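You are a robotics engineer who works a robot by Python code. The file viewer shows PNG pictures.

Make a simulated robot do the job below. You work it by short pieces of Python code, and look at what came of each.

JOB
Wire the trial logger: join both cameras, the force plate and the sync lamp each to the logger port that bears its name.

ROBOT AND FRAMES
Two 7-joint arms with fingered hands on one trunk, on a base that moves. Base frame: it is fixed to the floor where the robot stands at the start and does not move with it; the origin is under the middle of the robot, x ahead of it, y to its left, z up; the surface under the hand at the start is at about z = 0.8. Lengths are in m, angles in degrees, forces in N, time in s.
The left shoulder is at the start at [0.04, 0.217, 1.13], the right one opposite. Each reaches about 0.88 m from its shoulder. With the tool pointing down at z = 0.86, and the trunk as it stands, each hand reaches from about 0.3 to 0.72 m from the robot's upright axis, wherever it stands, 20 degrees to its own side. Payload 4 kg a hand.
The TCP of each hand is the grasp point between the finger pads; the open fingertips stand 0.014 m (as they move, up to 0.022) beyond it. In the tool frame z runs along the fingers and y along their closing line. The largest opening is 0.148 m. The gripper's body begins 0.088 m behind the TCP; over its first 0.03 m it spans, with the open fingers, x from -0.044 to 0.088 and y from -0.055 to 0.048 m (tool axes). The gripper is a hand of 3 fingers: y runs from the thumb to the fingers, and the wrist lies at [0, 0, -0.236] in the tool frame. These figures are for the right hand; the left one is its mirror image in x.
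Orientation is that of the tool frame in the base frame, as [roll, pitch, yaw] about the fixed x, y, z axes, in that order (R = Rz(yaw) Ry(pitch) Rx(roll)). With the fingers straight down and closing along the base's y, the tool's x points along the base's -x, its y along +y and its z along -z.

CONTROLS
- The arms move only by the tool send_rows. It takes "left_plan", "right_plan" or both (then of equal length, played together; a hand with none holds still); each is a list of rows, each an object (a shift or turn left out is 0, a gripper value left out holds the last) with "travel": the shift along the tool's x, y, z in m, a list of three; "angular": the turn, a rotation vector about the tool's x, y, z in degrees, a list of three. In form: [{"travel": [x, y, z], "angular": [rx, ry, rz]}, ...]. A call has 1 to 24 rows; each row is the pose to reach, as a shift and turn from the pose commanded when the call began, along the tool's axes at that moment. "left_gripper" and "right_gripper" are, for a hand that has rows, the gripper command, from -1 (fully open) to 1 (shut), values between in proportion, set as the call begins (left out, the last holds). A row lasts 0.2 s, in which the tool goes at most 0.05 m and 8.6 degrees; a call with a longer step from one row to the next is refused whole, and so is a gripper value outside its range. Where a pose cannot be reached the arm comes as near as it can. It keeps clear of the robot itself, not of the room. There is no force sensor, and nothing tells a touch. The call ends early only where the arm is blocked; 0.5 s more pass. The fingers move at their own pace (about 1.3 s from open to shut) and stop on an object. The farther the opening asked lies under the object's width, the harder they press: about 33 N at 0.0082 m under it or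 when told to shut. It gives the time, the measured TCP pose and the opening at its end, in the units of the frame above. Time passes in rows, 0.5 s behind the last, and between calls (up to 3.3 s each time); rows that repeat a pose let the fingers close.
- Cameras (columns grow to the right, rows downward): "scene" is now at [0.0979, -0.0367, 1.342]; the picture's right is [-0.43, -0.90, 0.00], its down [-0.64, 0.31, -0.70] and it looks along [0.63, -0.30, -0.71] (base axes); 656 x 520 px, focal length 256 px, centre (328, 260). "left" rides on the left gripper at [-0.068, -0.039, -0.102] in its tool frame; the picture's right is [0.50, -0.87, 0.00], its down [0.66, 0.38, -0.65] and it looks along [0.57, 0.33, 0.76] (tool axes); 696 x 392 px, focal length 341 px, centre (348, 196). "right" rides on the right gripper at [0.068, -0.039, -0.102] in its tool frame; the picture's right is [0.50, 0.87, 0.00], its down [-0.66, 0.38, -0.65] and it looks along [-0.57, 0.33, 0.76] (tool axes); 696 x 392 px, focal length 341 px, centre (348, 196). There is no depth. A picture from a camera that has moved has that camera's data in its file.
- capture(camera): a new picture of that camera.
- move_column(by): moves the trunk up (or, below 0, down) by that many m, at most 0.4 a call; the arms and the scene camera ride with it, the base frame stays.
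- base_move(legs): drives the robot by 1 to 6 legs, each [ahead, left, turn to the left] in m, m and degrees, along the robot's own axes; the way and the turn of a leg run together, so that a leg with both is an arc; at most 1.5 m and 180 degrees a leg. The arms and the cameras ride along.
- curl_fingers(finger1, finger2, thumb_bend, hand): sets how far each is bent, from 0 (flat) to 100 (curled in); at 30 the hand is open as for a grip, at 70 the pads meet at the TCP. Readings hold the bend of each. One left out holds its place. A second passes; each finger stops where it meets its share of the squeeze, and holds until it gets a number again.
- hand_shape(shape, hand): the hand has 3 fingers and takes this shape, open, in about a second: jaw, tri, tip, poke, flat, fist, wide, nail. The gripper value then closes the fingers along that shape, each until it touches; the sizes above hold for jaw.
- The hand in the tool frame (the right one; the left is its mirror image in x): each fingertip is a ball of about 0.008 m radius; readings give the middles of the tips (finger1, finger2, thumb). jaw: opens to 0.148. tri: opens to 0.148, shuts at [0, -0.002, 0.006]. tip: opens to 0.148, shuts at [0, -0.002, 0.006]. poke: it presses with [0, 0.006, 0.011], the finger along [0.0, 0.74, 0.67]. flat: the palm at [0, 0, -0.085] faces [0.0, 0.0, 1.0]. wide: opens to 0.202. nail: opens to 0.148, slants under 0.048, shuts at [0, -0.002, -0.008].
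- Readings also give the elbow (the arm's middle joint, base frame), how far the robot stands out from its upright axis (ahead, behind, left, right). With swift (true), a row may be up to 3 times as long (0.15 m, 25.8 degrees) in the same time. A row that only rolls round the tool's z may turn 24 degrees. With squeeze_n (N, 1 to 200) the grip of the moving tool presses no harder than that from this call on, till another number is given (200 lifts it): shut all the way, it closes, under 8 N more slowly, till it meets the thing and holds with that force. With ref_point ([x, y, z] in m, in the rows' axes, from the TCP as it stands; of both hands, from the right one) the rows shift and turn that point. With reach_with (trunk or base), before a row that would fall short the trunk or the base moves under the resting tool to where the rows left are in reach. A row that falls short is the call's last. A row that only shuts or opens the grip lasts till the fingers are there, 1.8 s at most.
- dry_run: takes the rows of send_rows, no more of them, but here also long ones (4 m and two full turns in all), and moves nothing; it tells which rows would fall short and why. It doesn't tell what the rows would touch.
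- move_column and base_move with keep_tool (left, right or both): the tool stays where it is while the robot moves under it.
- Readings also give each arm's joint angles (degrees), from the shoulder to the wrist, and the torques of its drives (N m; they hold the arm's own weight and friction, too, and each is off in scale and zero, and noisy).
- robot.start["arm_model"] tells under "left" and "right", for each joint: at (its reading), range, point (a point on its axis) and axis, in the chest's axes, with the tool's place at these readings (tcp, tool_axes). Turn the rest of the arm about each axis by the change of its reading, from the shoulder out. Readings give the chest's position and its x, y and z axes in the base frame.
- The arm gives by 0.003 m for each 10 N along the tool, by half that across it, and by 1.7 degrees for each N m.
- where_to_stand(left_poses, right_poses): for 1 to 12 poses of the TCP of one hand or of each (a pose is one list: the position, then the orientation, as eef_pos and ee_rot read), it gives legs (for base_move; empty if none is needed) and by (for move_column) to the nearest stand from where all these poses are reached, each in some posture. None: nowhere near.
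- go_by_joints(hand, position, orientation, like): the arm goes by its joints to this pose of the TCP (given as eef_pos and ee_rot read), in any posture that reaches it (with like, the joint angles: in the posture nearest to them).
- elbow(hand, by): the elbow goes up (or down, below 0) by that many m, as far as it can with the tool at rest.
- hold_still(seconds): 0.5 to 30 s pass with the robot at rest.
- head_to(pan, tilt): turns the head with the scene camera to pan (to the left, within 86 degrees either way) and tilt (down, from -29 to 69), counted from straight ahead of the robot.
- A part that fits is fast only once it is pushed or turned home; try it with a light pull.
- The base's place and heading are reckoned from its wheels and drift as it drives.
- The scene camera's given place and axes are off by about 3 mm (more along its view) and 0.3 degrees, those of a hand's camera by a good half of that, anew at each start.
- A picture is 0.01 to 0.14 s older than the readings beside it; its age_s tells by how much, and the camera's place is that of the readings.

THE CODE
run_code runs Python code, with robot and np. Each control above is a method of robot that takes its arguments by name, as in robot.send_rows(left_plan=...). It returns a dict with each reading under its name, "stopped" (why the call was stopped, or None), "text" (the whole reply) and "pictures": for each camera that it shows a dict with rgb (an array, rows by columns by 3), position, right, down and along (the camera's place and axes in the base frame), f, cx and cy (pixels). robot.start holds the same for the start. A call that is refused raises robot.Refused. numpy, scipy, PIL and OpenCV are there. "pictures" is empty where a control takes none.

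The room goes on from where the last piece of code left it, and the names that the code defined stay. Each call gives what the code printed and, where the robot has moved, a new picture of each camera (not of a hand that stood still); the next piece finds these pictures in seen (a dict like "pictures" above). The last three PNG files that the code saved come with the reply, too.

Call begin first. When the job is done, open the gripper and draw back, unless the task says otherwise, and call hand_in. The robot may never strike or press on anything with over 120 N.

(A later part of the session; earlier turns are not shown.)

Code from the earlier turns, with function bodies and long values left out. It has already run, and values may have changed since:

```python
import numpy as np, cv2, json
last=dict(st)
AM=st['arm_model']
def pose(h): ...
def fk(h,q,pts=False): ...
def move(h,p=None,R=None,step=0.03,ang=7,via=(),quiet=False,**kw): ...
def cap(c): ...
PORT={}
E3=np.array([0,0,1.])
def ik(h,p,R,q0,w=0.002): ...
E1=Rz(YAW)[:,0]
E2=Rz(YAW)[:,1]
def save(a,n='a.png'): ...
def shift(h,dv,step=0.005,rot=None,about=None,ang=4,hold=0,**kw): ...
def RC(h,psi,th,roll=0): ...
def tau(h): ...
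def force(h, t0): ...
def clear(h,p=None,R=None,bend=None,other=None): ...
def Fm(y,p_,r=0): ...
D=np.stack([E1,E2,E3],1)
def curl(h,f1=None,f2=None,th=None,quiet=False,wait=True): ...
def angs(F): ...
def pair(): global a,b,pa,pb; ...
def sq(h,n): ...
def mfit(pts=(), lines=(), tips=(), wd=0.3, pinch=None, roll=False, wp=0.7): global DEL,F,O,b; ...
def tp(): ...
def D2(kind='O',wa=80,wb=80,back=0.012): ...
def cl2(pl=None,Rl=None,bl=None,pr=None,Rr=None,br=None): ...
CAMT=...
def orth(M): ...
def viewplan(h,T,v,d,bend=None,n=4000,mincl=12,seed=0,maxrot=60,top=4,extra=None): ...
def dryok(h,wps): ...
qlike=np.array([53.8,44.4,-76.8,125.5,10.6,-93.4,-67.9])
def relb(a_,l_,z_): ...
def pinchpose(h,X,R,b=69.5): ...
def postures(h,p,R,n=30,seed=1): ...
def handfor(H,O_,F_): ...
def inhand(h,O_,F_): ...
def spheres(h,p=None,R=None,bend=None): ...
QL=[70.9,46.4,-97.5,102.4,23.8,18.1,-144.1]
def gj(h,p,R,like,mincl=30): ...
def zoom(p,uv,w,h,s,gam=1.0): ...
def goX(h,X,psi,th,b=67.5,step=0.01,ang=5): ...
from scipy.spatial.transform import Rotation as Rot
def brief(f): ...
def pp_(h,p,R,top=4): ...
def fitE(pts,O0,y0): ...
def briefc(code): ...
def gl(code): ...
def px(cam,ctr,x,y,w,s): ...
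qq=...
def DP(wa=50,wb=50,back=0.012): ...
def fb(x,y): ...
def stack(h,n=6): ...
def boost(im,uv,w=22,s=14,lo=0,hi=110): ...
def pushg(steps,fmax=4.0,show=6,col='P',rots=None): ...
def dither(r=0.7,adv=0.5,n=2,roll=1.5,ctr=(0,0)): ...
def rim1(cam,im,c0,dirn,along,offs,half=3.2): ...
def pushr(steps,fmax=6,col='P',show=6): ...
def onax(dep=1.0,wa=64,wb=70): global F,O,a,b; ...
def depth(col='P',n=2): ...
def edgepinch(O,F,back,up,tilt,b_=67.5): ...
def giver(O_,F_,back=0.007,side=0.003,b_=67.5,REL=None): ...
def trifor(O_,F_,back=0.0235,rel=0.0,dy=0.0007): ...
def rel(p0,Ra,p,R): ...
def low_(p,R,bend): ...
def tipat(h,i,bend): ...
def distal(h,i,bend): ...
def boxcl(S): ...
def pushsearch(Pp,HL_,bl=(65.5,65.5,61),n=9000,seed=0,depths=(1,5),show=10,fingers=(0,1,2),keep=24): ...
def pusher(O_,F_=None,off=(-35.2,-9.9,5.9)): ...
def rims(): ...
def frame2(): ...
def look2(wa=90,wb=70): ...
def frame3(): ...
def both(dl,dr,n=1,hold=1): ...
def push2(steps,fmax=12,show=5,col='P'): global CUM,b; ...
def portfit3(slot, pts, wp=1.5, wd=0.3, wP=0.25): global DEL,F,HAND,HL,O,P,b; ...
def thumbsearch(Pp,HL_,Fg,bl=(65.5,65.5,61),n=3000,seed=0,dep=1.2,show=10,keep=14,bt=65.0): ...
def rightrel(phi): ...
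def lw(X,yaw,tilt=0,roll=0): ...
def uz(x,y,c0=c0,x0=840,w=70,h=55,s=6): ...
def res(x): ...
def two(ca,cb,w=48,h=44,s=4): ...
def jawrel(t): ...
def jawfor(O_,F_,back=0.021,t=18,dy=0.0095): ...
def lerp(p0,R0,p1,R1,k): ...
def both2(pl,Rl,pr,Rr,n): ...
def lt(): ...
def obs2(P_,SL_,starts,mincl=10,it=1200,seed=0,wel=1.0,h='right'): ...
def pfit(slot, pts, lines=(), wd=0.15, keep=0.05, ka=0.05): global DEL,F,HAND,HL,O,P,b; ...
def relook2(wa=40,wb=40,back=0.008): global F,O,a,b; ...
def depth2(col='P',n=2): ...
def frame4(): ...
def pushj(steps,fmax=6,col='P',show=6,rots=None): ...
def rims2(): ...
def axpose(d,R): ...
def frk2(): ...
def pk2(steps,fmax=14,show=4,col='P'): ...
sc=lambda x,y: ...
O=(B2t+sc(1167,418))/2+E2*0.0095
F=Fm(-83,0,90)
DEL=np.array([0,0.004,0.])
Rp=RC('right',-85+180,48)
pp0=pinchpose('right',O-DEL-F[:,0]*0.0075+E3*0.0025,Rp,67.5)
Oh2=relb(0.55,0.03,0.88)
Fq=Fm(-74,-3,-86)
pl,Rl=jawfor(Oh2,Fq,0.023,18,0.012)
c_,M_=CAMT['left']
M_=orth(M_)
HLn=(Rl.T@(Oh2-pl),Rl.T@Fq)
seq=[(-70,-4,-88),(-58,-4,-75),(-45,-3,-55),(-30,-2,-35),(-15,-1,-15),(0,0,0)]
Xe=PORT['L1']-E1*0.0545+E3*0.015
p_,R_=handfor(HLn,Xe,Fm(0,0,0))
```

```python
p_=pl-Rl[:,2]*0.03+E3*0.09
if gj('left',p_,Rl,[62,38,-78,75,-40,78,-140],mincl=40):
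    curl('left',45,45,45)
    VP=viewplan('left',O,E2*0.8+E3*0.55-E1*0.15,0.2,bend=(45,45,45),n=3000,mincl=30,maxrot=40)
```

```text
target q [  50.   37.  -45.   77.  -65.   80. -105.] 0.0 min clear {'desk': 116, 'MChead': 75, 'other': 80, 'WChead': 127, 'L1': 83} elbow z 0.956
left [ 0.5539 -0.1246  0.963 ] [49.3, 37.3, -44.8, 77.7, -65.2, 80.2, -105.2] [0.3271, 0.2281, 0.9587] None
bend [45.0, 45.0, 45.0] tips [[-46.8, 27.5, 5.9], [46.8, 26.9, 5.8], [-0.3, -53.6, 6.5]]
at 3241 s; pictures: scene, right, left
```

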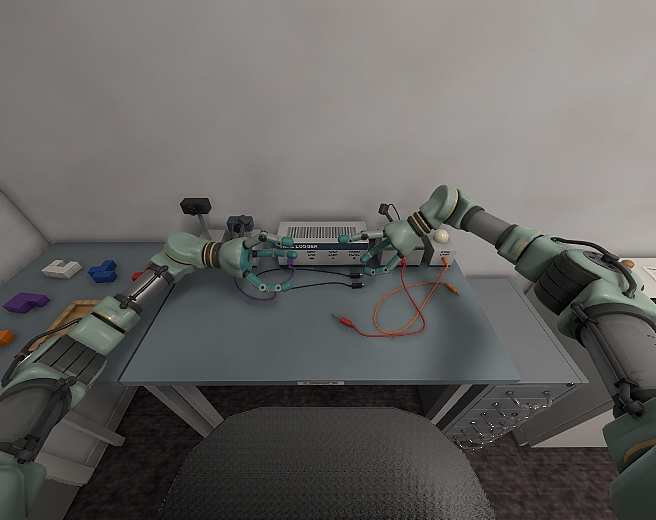

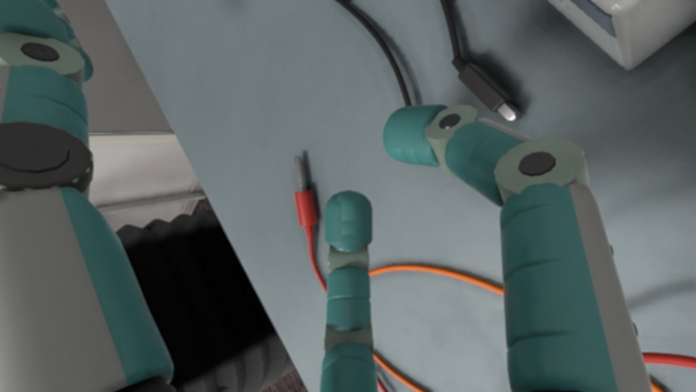

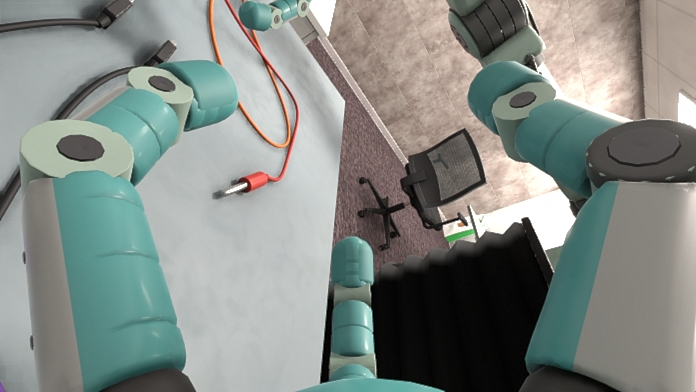

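```python
move('right',pp0-Rp[:,2]*0.022+E3*0.004,Rp,step=0.015)
print(clear('right'))
def vp2(h,T,bend,dmax=0.22,n=6000,mincl=20,maxrot=50,seed=0,box=(250,450,30,170),cond=None,top=4):
    rng=np.random.default_rng(seed);c,M=CAMT[h];M=orth(M);p0,Ra=pose(h);res=[]
    for k in range(n):
        R=Rot.from_rotvec(rng.normal(size=3)*np.radians(maxrot)/2).as_matrix()@Ra
        u=np.array([rng.uniform(*box[:2]),rng.uniform(*box[2:])]);d=rng.uniform(0.15,dmax)
        x=np.r_[(u-[348,196])/341,1];x=x/np.linalg.norm(x);cp=T-R@M@x*d;p=cp-R@c
        v=(cp-T)@D/d
        if cond is not None and not cond(v,p,R): continue
        cl=clear(h,p,R,bend)
        if min(cl.values())<mincl: continue
        rot=np.degrees(np.linalg.norm(Rot.from_matrix(R@Ra.T).as_rotvec()))
        res.append((rot+d*500,p,R,u,cl,v,d,rot))
    res.sort(key=lambda r:r[0])
    for r_ in res[:top]: print(round(r_[7]),'d %.3f'%r_[6],np.round(r_[1],3),np.round(r_[3]),r_[4],np.round(r_[5],2))
    return res[:top]
VP=vp2('left',O,(45,45,45),dmax=0.26,mincl=25,box=(260,450,40,170))
```

```text
right at [ 0.6026 -0.3358  0.8398] err mm [ 0.1 -1.4  0.9] deg [ 0.  -0.1  0.2] q [72.2, 29.6, -79.3, 53.8, -79.7, 84.2, -108.0]
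{'desk': 15, 'FP': 24, 'other': 118}
24 d 0.218 [ 0.55  -0.246  0.874] [265.  48.] {'desk': 32, 'L1': 79, 'other': 29} [-0.08  0.77  0.63]
13 d 0.252 [ 0.58  -0.205  0.882] [272.  72.] {'desk': 31, 'L1': 42, 'other': 41} [0.09 0.81 0.59]
30 d 0.223 [ 0.56  -0.247  0.879] [287.  68.] {'desk': 30, 'L1': 63, 'other': 30} [-0.06  0.66  0.75]
17 d 0.250 [ 0.594 -0.229  0.9  ] [263. 146.] {'desk': 52, 'L1': 32, 'other': 27} [0.09 0.8  0.6 ]
at 3242 s; pictures: scene, right
```

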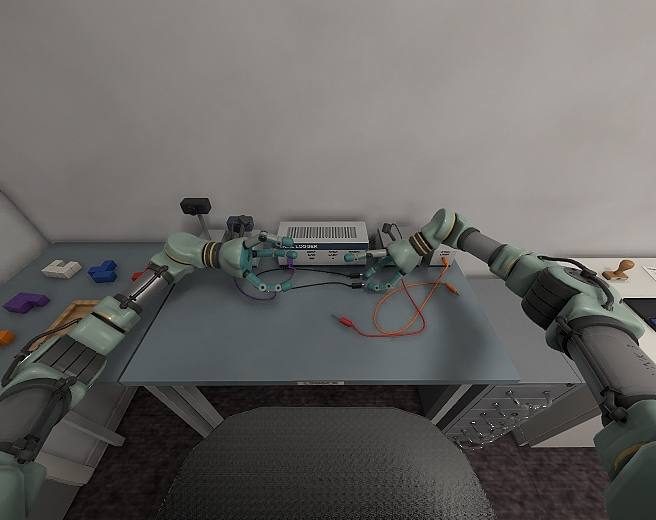

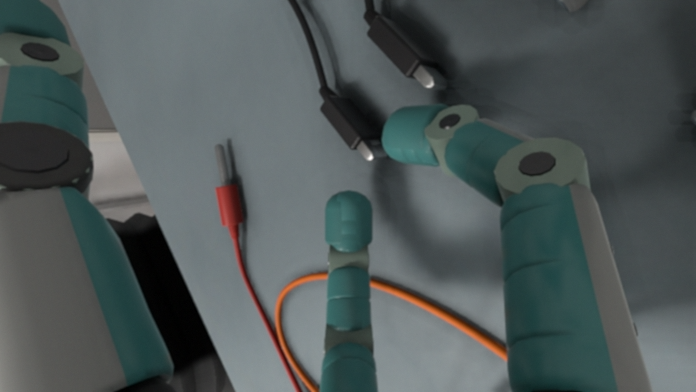

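```python
def chain(pts,r,step=0.008):
    pts=np.array(pts);o=[]
    for p1,p2 in zip(pts[:-1],pts[1:]):
        n=max(1,int(np.linalg.norm(p2-p1)/step));o+=[np.r_[p1+(p2-p1)*k/n,r] for k in range(n+1)]
    return np.array(o)
PL1=PORT['L1']+E2*0.003;PM=np.array([0.7109,0.0257,0.8407])
rl=lambda P_,*d:P_+D@np.array(d,float)*1e-3
OBS=np.vstack([chain([PL1,rl(PL1,-36,0,0)],0.008),chain([PM,rl(PM,-36,0,0)],0.008),
  chain([rl(PL1,-36,0,0),rl(PL1,-46,-8,-3),rl(PL1,-70,-2,-14),rl(PL1,-90,25,-30),rl(PL1,-95,55,-33),rl(PL1,-120,30,-33),rl(PL1,-150,60,-26),rl(PL1,-140,120,-18),rl(PM,-85,5,-8),rl(PM,-36,0,0)],0.004)])
def obs(h,p=None,R=None,bend=None):
    S=spheres(h,p,R,bend);return round(1e3*(np.linalg.norm(S[:,None,:3]-OBS[None,:,:3],axis=2)-S[:,None,3]-OBS[None,:,3]).min())
VP=vp2('left',O,(45,45,45),dmax=0.27,mincl=25,box=(260,450,40,170),cond=lambda v,p,R:obs('left',p,R,(45,45,45))>25)
pv,Rv=VP[0][1:3]
if dryok('left',[(pv,Rv)]): move('left',pv,Rv,step=0.02)
print(clear('left'),obs('left'))
pair();D2('U',60,80)
```

```text
27 d 0.209 [ 0.574 -0.264  0.879] [270. 104.] {'desk': 27, 'L1': 42, 'other': 25} [0.05 0.6  0.8 ]
23 d 0.225 [ 0.549 -0.239  0.871] [261.  70.] {'desk': 26, 'L1': 81, 'other': 34} [-0.13  0.82  0.55]
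24 d 0.224 [ 0.55  -0.241  0.878] [265.  48.] {'desk': 36, 'L1': 80, 'other': 30} [-0.08  0.77  0.63]
13 d 0.261 [ 0.581 -0.198  0.888] [272.  72.] {'desk': 37, 'L1': 41, 'other': 48} [0.09 0.81 0.59]
left at [ 0.574  -0.2663  0.876 ] err mm [ 0.4 -1.9 -2.9] deg [-0.2  0.1 -0. ] q [56.6, 24.8, -60.6, 80.7, -91.0, 57.0, -86.8]
{'desk': 24, 'L1': 42, 'other': 24} 75
at 3246 s; pictures: scene, left, a.png
```

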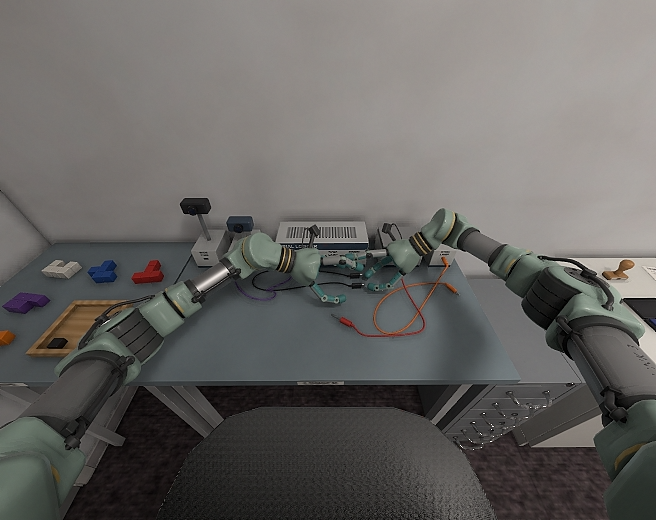

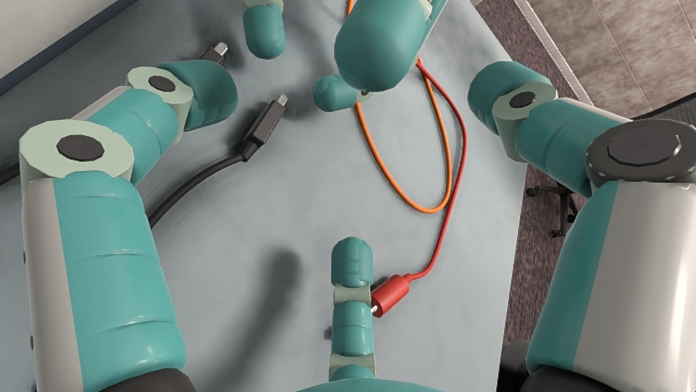

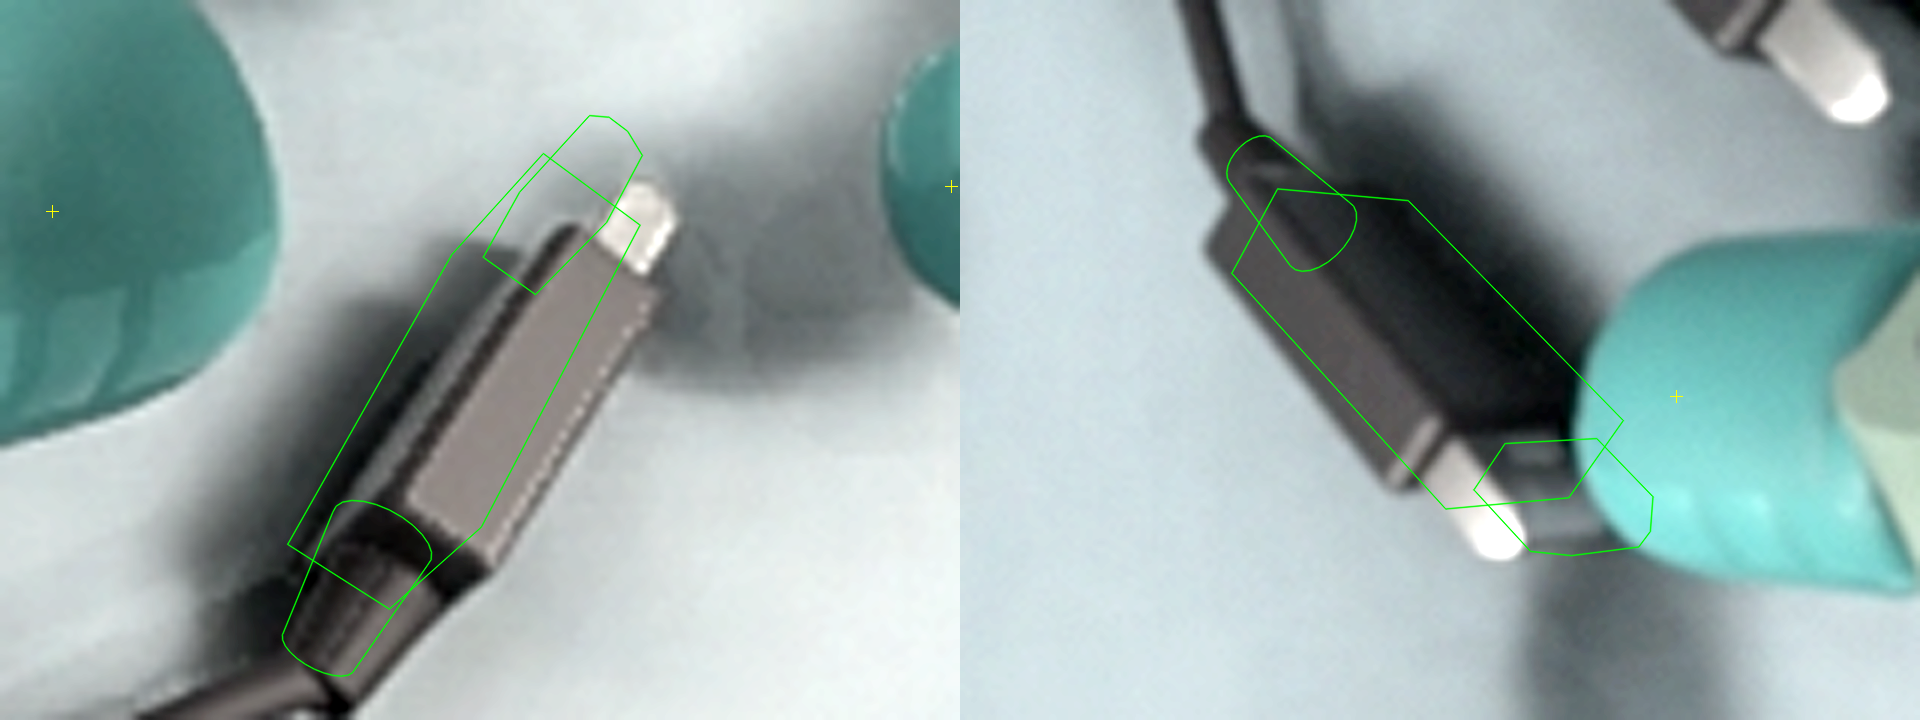

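```python
mfit([(575,222,(0,7.7,-3.7)),(665,290,(0,7.7,3.7)),(395,500,(-28,7.7,-3.7)),(495,570,(-28,7.7,3.7)),(655,185,(9.5,5,0)),(335,690,(-38,0,0),0.4),
      (1395,490,(0,7.7,3.7)),(1445,415,(0,7.7,-3.7)),(1205,248,(-28,7.7,3.7)),(1225,125,(-38,0,0),0.5),(1502,558,(9.5,5,0))],roll=True)
print(O,DEL);D2('U',96,96,back=0.0)
```

```text
d [-0.5 -4.5 -1.1] dO [-4.7  0.6 -2.5] ypr [-87.1   0.2  88.9] res [ 0.7 -0.2  0.1 -0.2 -0.4  0.4 -1.1  0.3  1.1 -0.1 -0.5 -0.1 -0.5  0.5  0.   1.3 -0.9 -0.3 -0.2  1.   1.5 -1.8]
right tips [[18.7, 20.4, -24.3], [18.9, 18.5, 15.5], [-49.1, 108.5, 0.0]] 
left tips [[-56.2, 57.6, -26.2], [-63.4, 29.8, 62.8], [-24.0, 111.9, 42.7]]
[ 0.5981 -0.3207  0.8065] [-0.0005 -0.0005 -0.0011]
at 3246 s; pictures: a.png
```

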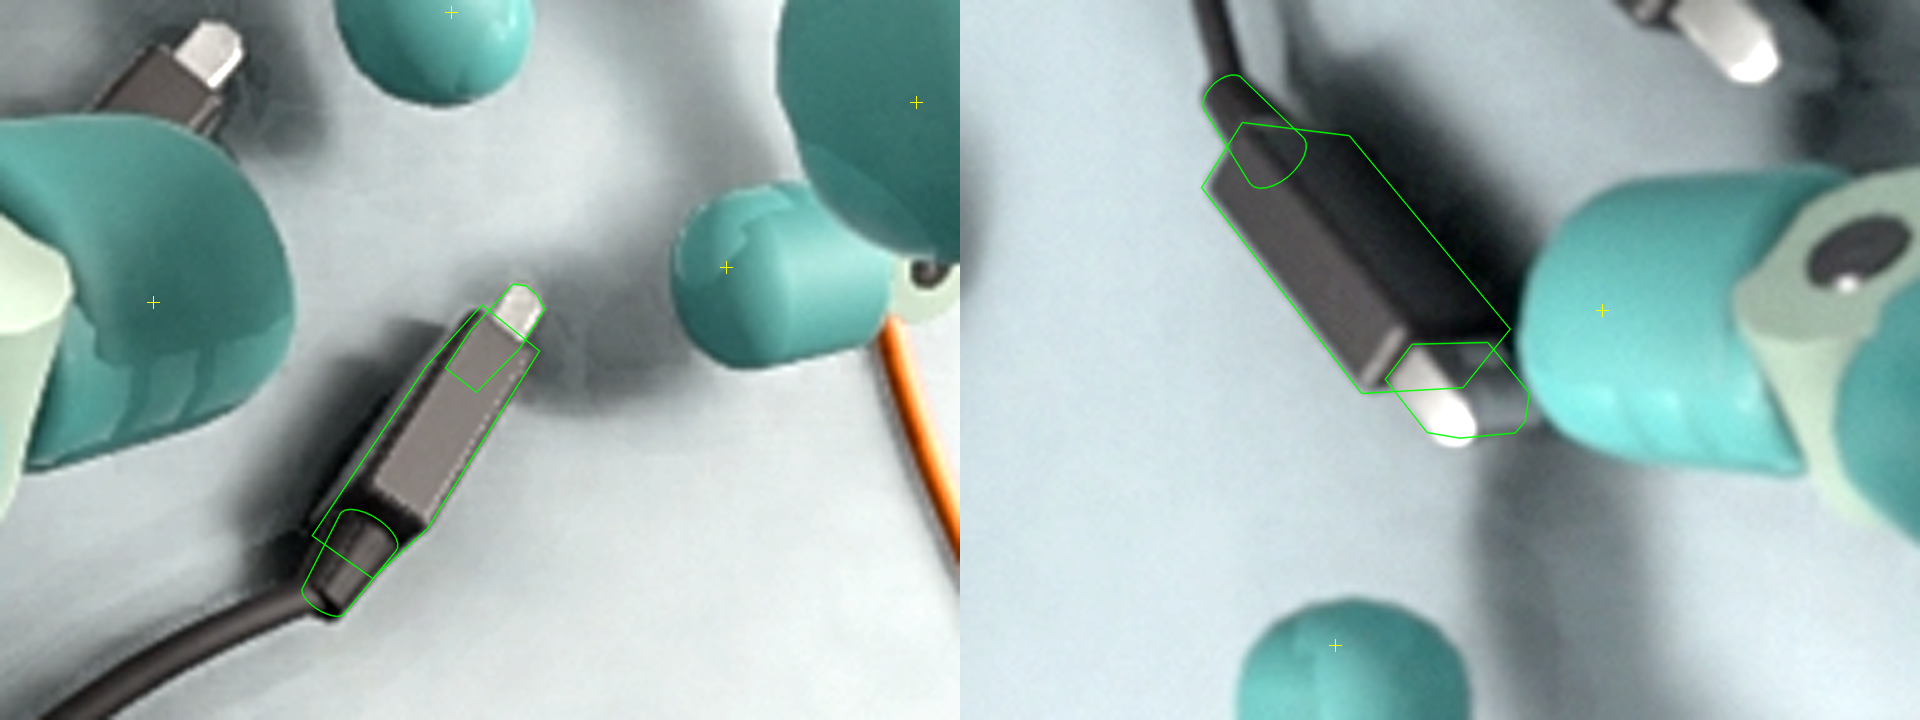

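```python
Rp=RC('right',angs(F)[0]+180,48);pp0=pinchpose('right',O-DEL-F[:,0]*0.0075+E3*0.0025,Rp,67.5)
print(clear('right',pp0,Rp,(64.3,64.3,20)))
shift('left',E2*0.022+E3*0.004,step=0.01)
print(cl2(pr=pp0,Rr=Rp,br=(64.3,64.3,20)))
move('right',pp0-Rp[:,2]*0.02+E3*0.003,Rp,step=0.004)
curl('right',64.3,64.3,None)
t0r=tau('right')
for k in (0.012,0.005,0.0):
    move('right',pp0-Rp[:,2]*k+E3*k*0.15,Rp,step=0.003,quiet=True);print(np.round(force('right',t0r),1))
pair();tp();D2('U',80,96,back=0.008)
```

```text
{'desk': -5, 'L1': 9, 'other': 17}
(np.float64(14.0), 11, 35)
right at [ 0.5967 -0.3275  0.8348] err mm [-1.6  0.3 -0.3] deg [0.  0.1 0.1] q [70.7, 31.0, -78.4, 59.1, -80.1, 79.4, -101.5]
bend [64.0, 64.0, 28.0] tips [[17.2, 10.0, 5.9], [-17.0, 9.7, 6.4], [0.0, -100.3, -2.3]]
[-0.4 -0.8  1.1]
[-0.7 -0.3  0.5]
[ 0.5 -1.5  3.1]
right tips [[-5.5, 0.4, -15.6], [-5.1, 0.5, 16.4], [-72.8, 88.4, 2.1]] 
left tips [[-78.5, 63.2, -26.8], [-85.6, 35.4, 62.3], [-46.4, 117.6, 42.2]]
at 3254 s; pictures: scene, right, left, a.png
```

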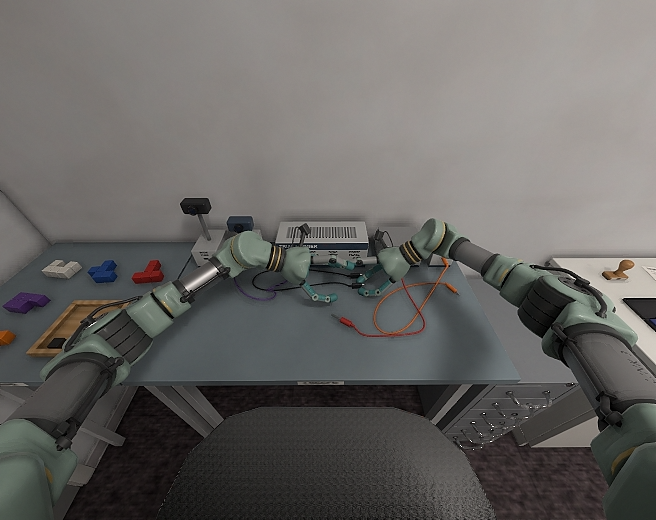

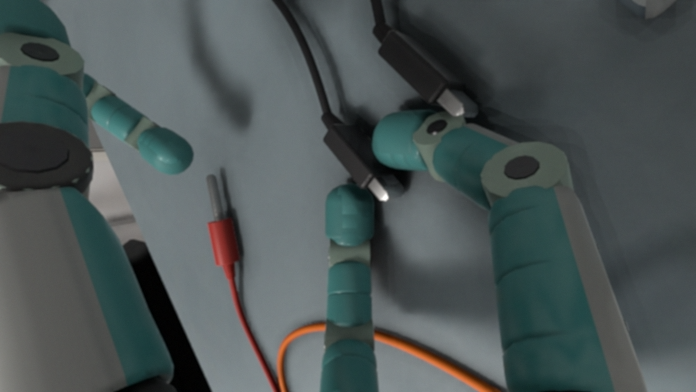

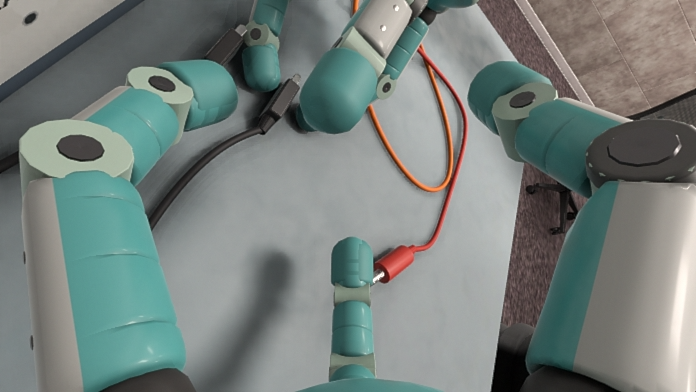

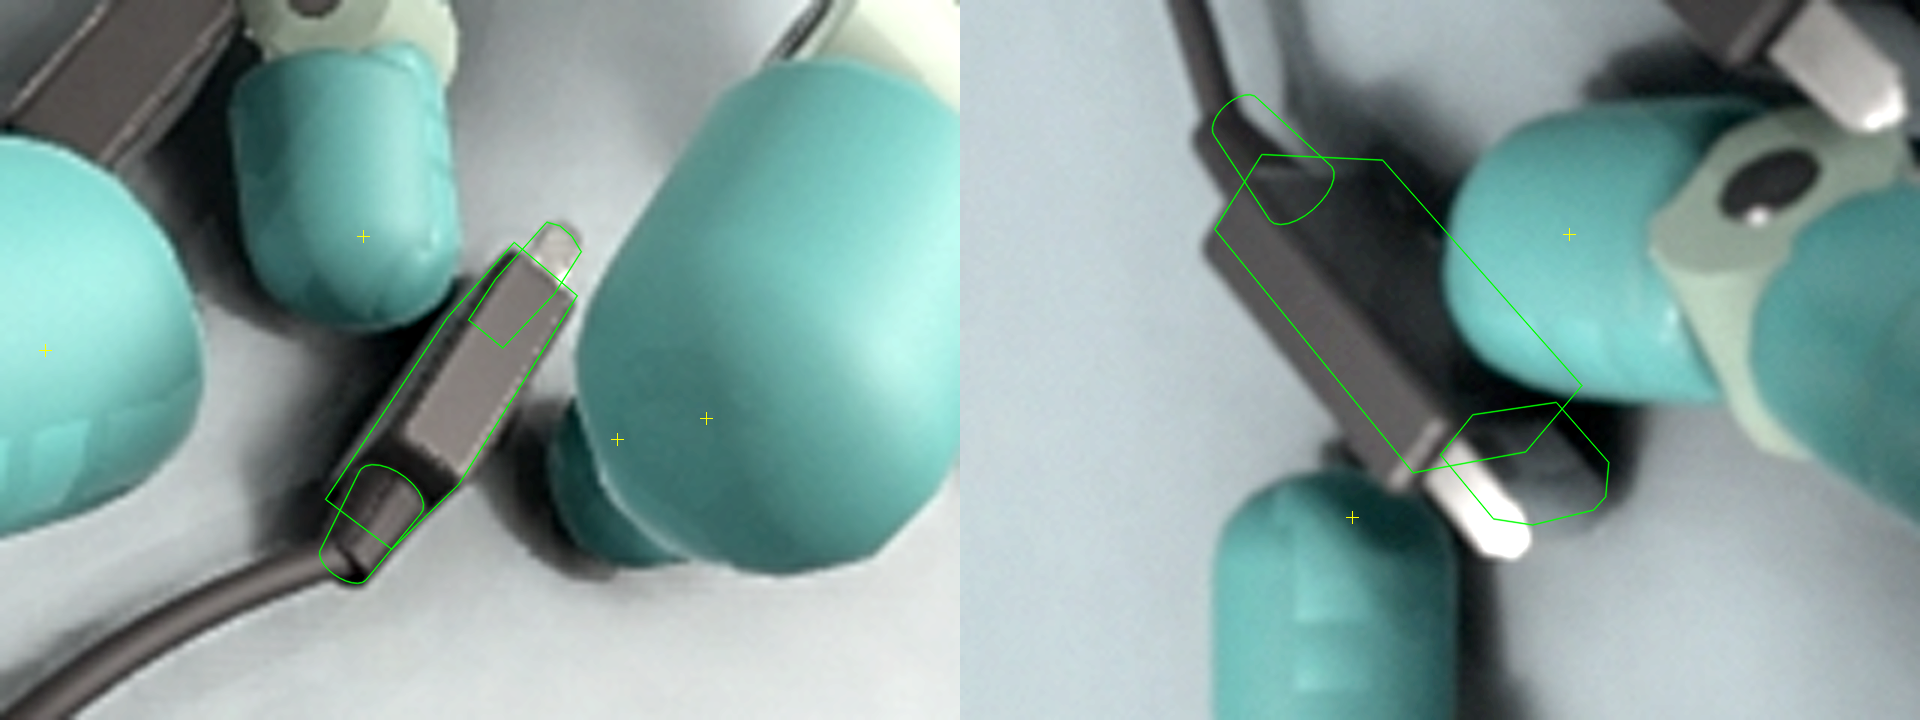

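```python
mfit([(515,243,(0,7.7,-3.7)),(577,296,(0,7.7,3.7)),(462,486,(-28,7.7,3.7)),(395,432,(-28,7.7,-3.7)),(565,228,(9.5,5,0)),
      (1395,492,(0,7.7,3.7)),(1447,420,(0,7.7,-3.7)),(1205,250,(-28,7.7,3.7)),(1220,135,(-38,0,0),0.5),(1510,556,(9.5,5,0))],roll=True)
shift('right',E3*0.0012,step=0.002);print(np.round(force('right',t0r),1));tp()
```

```text
d [ 2.  -0.8 -1.8] dO [-0.4 -1.  -0.8] ypr [-87.    1.1  88.8] res [ 0.4  0.5 -0.2 -0.2 -0.9 -0.3 -0.4  0.5  1.3 -0.5 -0.1  0.1 -0.1  1.4 -0.7 -0.2  0.1  0.6  0.9 -1.7]
right tips [[-5.8, -0.4, -18.0], [-5.4, -0.4, 14.0], [-71.7, 88.5, -0.1]] 
left tips [[-78.5, 65.3, -27.0], [-86.2, 37.3, 62.0], [-45.7, 119.0, 42.1]]
[-0.3 -1.3  1.9]
right tips [[-6.1, -0.6, -17.1], [-5.9, -1.7, 16.1], [-72.2, 88.2, 0.9]] 
left tips [[-78.2, 65.2, -27.1], [-85.9, 37.2, 61.8], [-45.4, 118.9, 42.0]]
at 3254 s; pictures: scene
```

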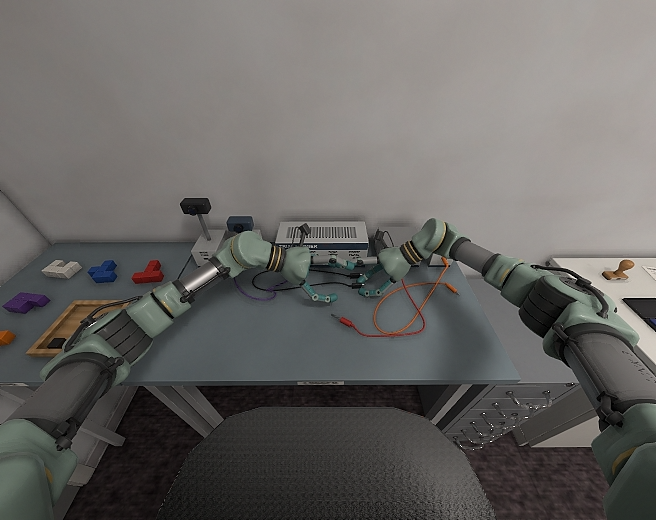

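```python
shift('right',E3*0.001,step=0.002);print(np.round(force('right',t0r),1))
curl('right',66.5,66.5,None);tp()
curl('right',69.1,69.1,None);tp();print(np.round(force('right',t0r),1))
pair();D2('U',80,96,back=0.008)
```

```text
[ 0.1 -0.5  0. ]
bend [66.0, 66.0, 28.0] tips [[14.2, 8.4, 6.7], [-13.9, 6.6, 6.4], [0.0, -100.3, -2.3]]
right tips [[-8.1, 1.7, -15.3], [-9.1, 2.5, 12.9], [-72.3, 89.4, 1.2]] 
left tips [[-78.3, 65.2, -27.1], [-86.0, 37.2, 61.8], [-45.5, 118.9, 42.0]]
bend [67.0, 68.0, 28.0] tips [[10.8, 5.5, 8.3], [-10.1, 4.8, 6.7], [0.0, -100.3, -2.3]]
right tips [[-11.1, 2.7, -11.9], [-10.4, 3.7, 9.1], [-72.2, 89.4, 1.2]] 
left tips [[-78.3, 65.2, -27.2], [-86.0, 37.2, 61.7], [-45.5, 118.9, 41.9]]
[ 0.1 -0.5  0.6]
at 3260 s; pictures: scene, right, a.png
```

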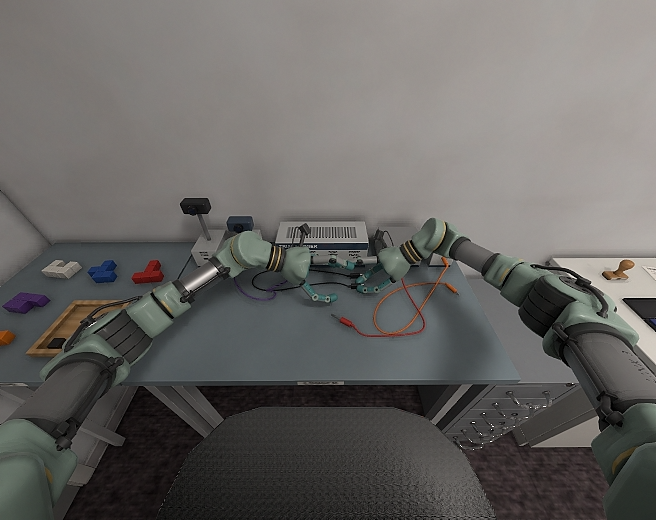

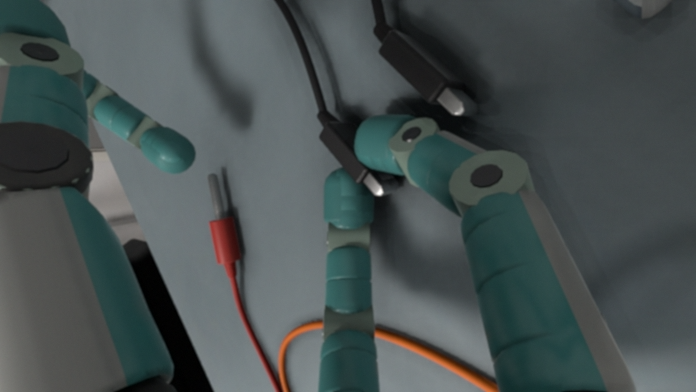

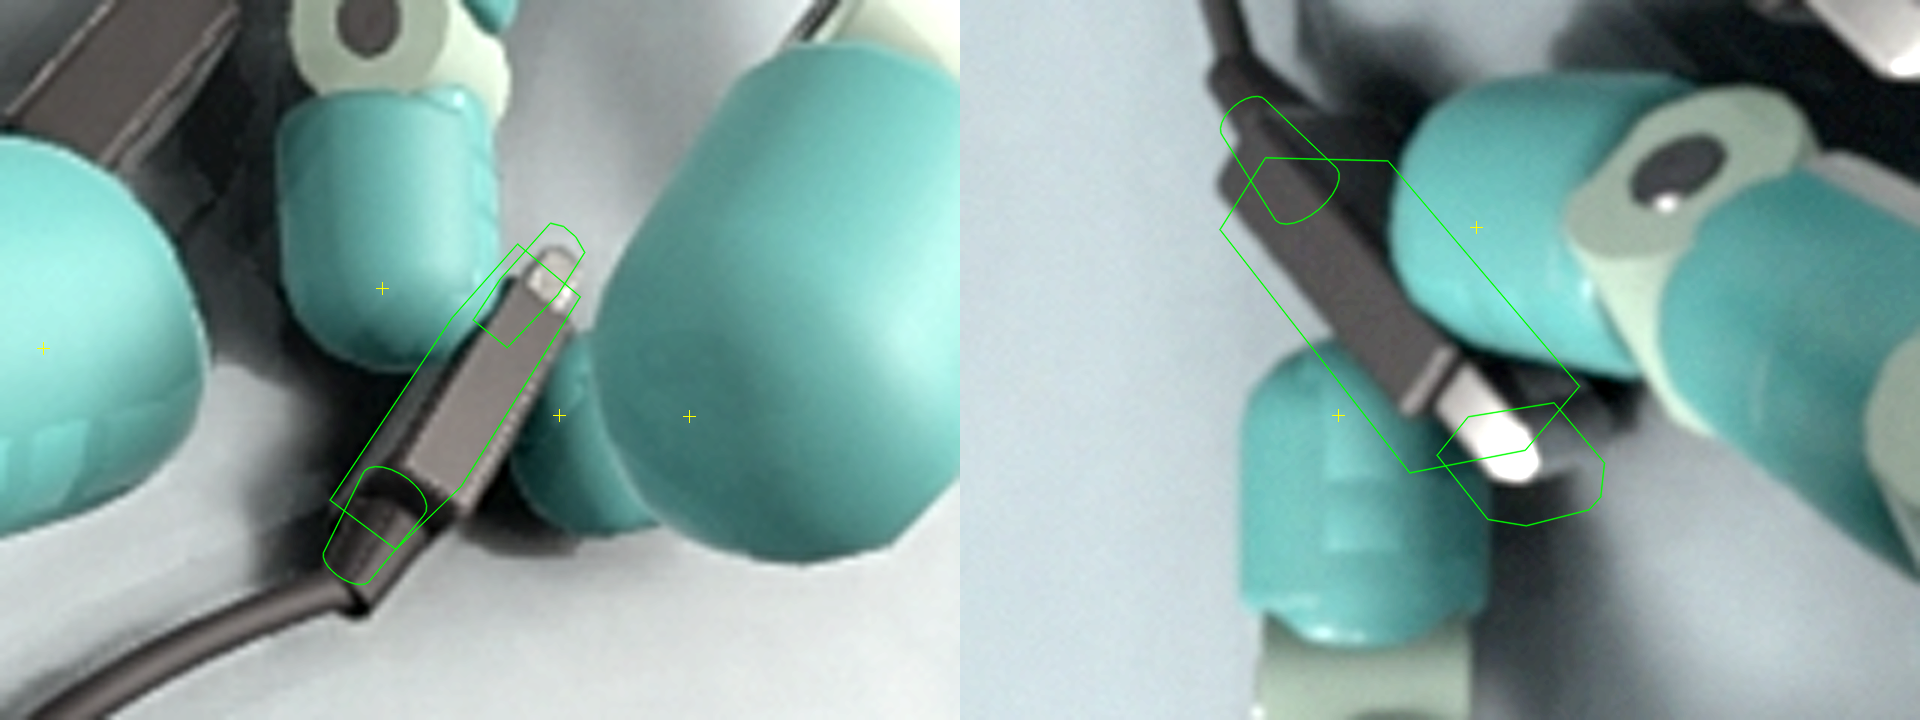

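```python
HR=inhand('right',O-F[:,0]*0.002+E3*0.001,F)
shift('left',E2*0.035+E3*0.03-E1*0.01,step=0.012);print(clear('left'),obs('left'))
shift('right',E3*0.025,step=0.004)
def fromhand(h,H):
    p_,R_=pose(h);return p_+R_@H[0]+(DEL if h=='right' else 0),R_@H[1]
pair();O,F=fromhand('right',HR);tp();D2('U',80,96,back=0.012);print(last['right_bend'],last['right_fingertips'])
```

```text
{'desk': 60, 'L1': 53, 'other': 26} 80
right tips [[-9.1, 1.7, -11.9], [-7.8, 1.9, 8.7], [-70.3, 88.4, 1.1]] 
left tips [[-111.3, 69.9, -17.2], [-119.2, 41.6, 71.6], [-78.5, 123.3, 52.2]]
[67.0, 68.0, 28.0] [[0.0108, 0.0055, 0.0083], [-0.0098, 0.0059, 0.0068], [0.0, -0.1003, -0.0023]]
at 3264 s; pictures: scene, right, left, a.png
```

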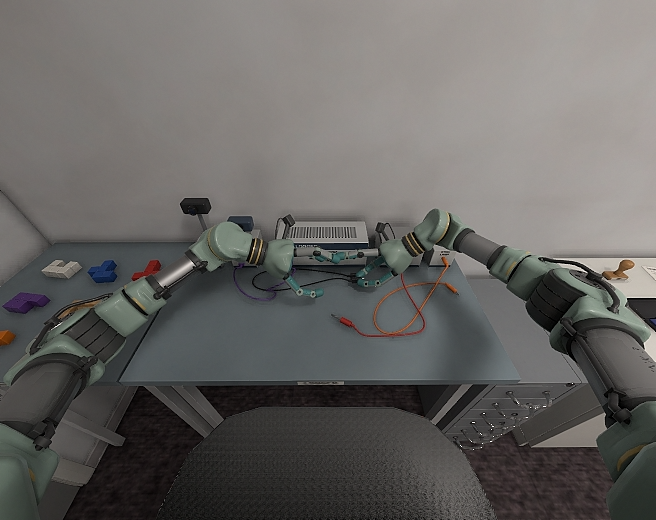

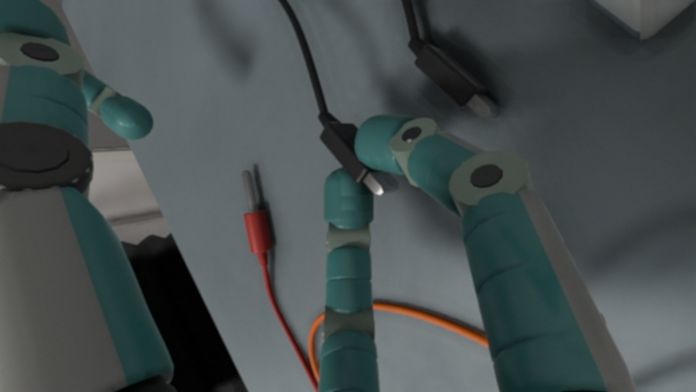

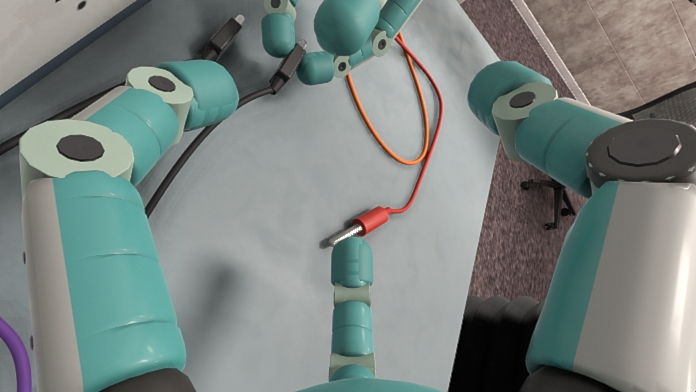

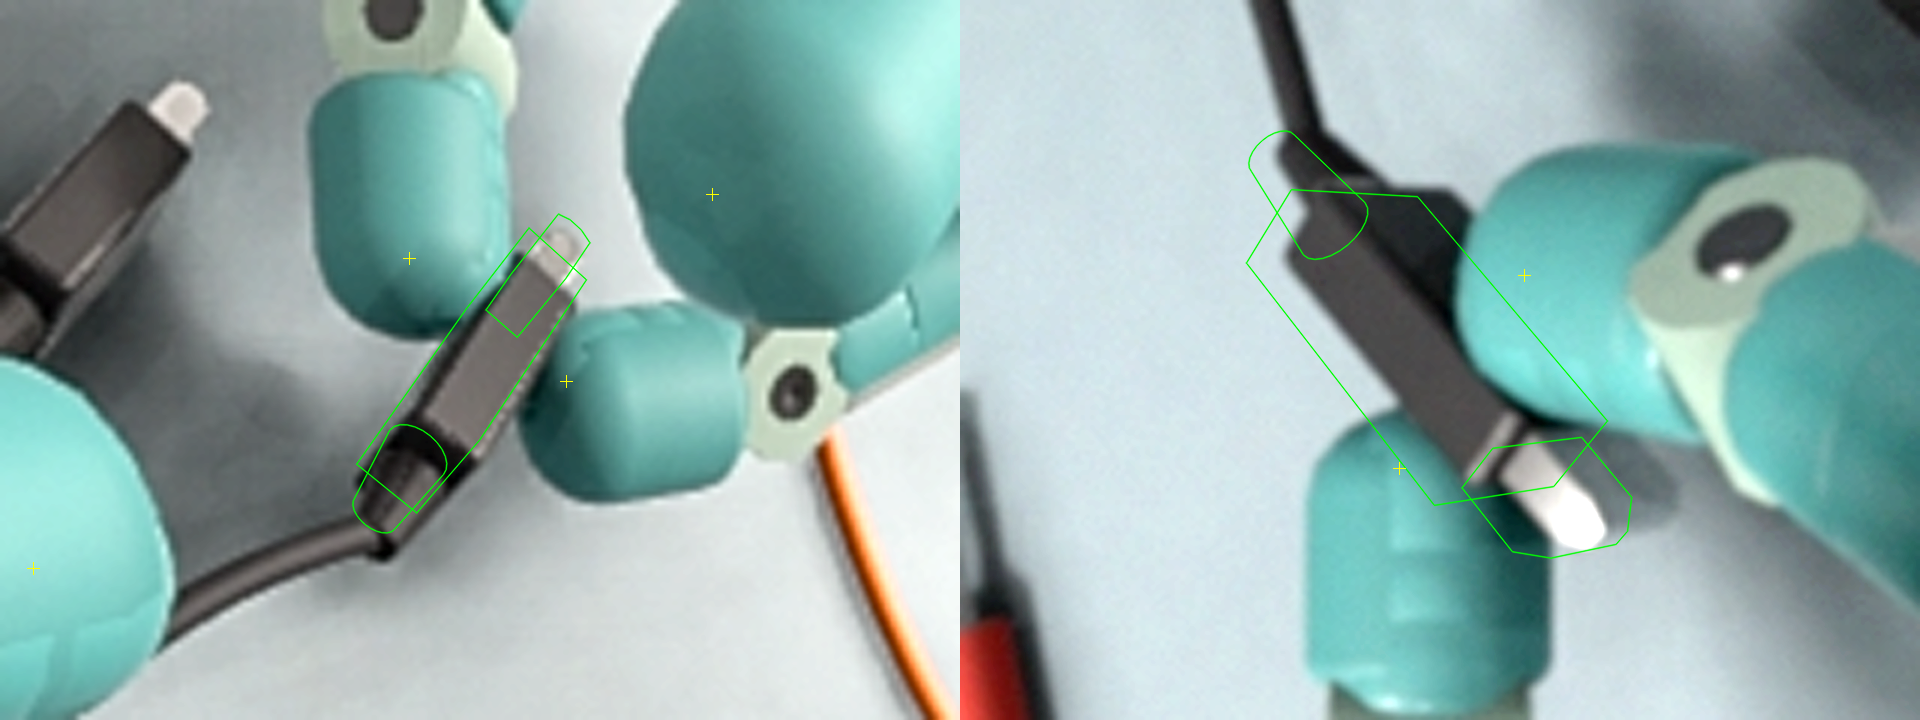

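```python
mfit([(520,252,(0,7.7,-3.7)),(578,300,(0,7.7,3.7)),(480,460,(-28,7.7,3.7)),(418,415,(-28,7.7,-3.7)),(568,232,(9.5,5,0)),(382,550,(-38,0,0),0.4),
      (1470,480,(0,7.7,3.7)),(1517,412,(0,7.7,-3.7)),(1283,258,(-28,7.7,3.7)),(1298,140,(-38,0,0),0.5),(1585,548,(9.5,5,0)),(1450,190,(-28,-7.7,-3.7),0.7)],roll=True,pinch='right')
y_,p_,r_=angs(F);F=Fm(y_,p_,r_-180);print(angs(F));HR=inhand('right',O,F)
Oh2=relb(0.55,0.02,0.885);Fq=Fm(-74,-3,-86)
pr,Rr=handfor(HR,Oh2,Fq);pr=pr-DEL
pl,Rl=jawfor(Oh2,Fq,0.023,18,0.012)
print(clear('right',pr,Rr,(68,68,20)),np.round(ik('right',pr,Rr,np.array(last['right_joint angles']))[0]))
pl1=pl-Rl[:,2]*0.045+E3*0.012
print(clear('left',pl1,Rl,(58,42,56)),obs('left',pl1,Rl,(58,42,56)),obs('left',pl,Rl,(58,42,56)),cl2(pl1,Rl,(58,42,56),pr,Rr,(68,68,20)),cl2(pl,Rl,(58,42,56),pr,Rr,(68,68,20)))
```

```text
d [-4.   0.6 -3.4] dO [-0.7 -1.1 -3.2] ypr [-84.9   3.5  89.6] res [ 0.7 -0.5 -0.2 -0.8 -0.9  0.9 -0.2  0.6  0.8 -0.1 -0.4 -0.7 -0.3  1.5  0.1  1.1 -0.7 -1.2  0.5  0.8  0.8 -1.7 -0.7  0.   1.3]
right tips [[-10.3, 1.7, -8.9], [-9.7, 2.2, 11.7], [-68.3, 91.0, 0.2]] 
left tips [[-108.6, 77.1, -23.3], [-120.8, 51.1, 65.7], [-76.2, 130.6, 46.2]]
[-84.8743   3.4552 -90.3656]
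{'desk': 82, 'L1': 85, 'other': -17} [ 72.  25. -75.  74. -80.  73. -91.]
{'desk': 42, 'MChead': 59, 'other': 109} 27 18 (np.float64(23.4), 31, 35) (np.float64(5.0), 35, 11)
at 3264 s; pictures: none, as the robot has not moved
```

```python
pl2=pl-Rl[:,2]*0.06+E3*0.02
if dryok('left',[(pl2,Rl)]): move('left',pl2,Rl,step=0.015)
sq('left',16);curl('left',58,42,56)
print(clear('left'),obs('left'))
p0_,R0_=pose('right')
if dryok('right',[(pr,Rr)]): move('right',pr,Rr,step=0.008,ang=2,via=[(p0_+E3*0.03-E1*0.015+E2*0.01,R0_)])
pair();O,F=fromhand('right',HR);tp();D2('U',96,96,back=0.012);print(last['right_bend'],last['right_fingertips'],DEL)
s=cap('scene');save(zoom(s,(300,275),110,60,7,gam=0.7),'s.png')
```

```text
left at [ 0.5589 -0.1052  0.8983] err mm [ 1.7  0.7 -0.7] deg [-0.  -0.4  0.5] q [46.4, 36.7, -47.5, 68.9, -64.1, 84.8, -118.4]
bend [57.0, 42.0, 56.0] tips [[-28.0, 16.4, 5.9], [52.0, 30.1, 6.0], [0.6, -34.1, 6.5]]
{'desk': 50, 'MChead': 58, 'other': 122} 33
right at [ 0.5501 -0.1861  0.9035] err mm [-1.1  1.2  0.9] deg [ 0.2  0.  -0. ] q [71.8, 25.4, -75.3, 75.7, -80.1, 72.7, -90.2]
right tips [[-10.3, -1.7, 8.9], [-9.7, -2.2, -11.7], [-68.3, -91.0, -0.2]] 
left tips [[-71.9, 10.5, 49.1], [-95.7, 24.8, -27.2], [-80.1, -39.8, 21.3]]
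[67.0, 68.0, 28.0] [[0.0108, 0.0055, 0.0083], [-0.0098, 0.0059, 0.0068], [0.0, -0.1003, -0.0023]] [-0.0026 -0.0008 -0.0063]
at 3274 s; pictures: scene, right, left, a.png, s.png
```

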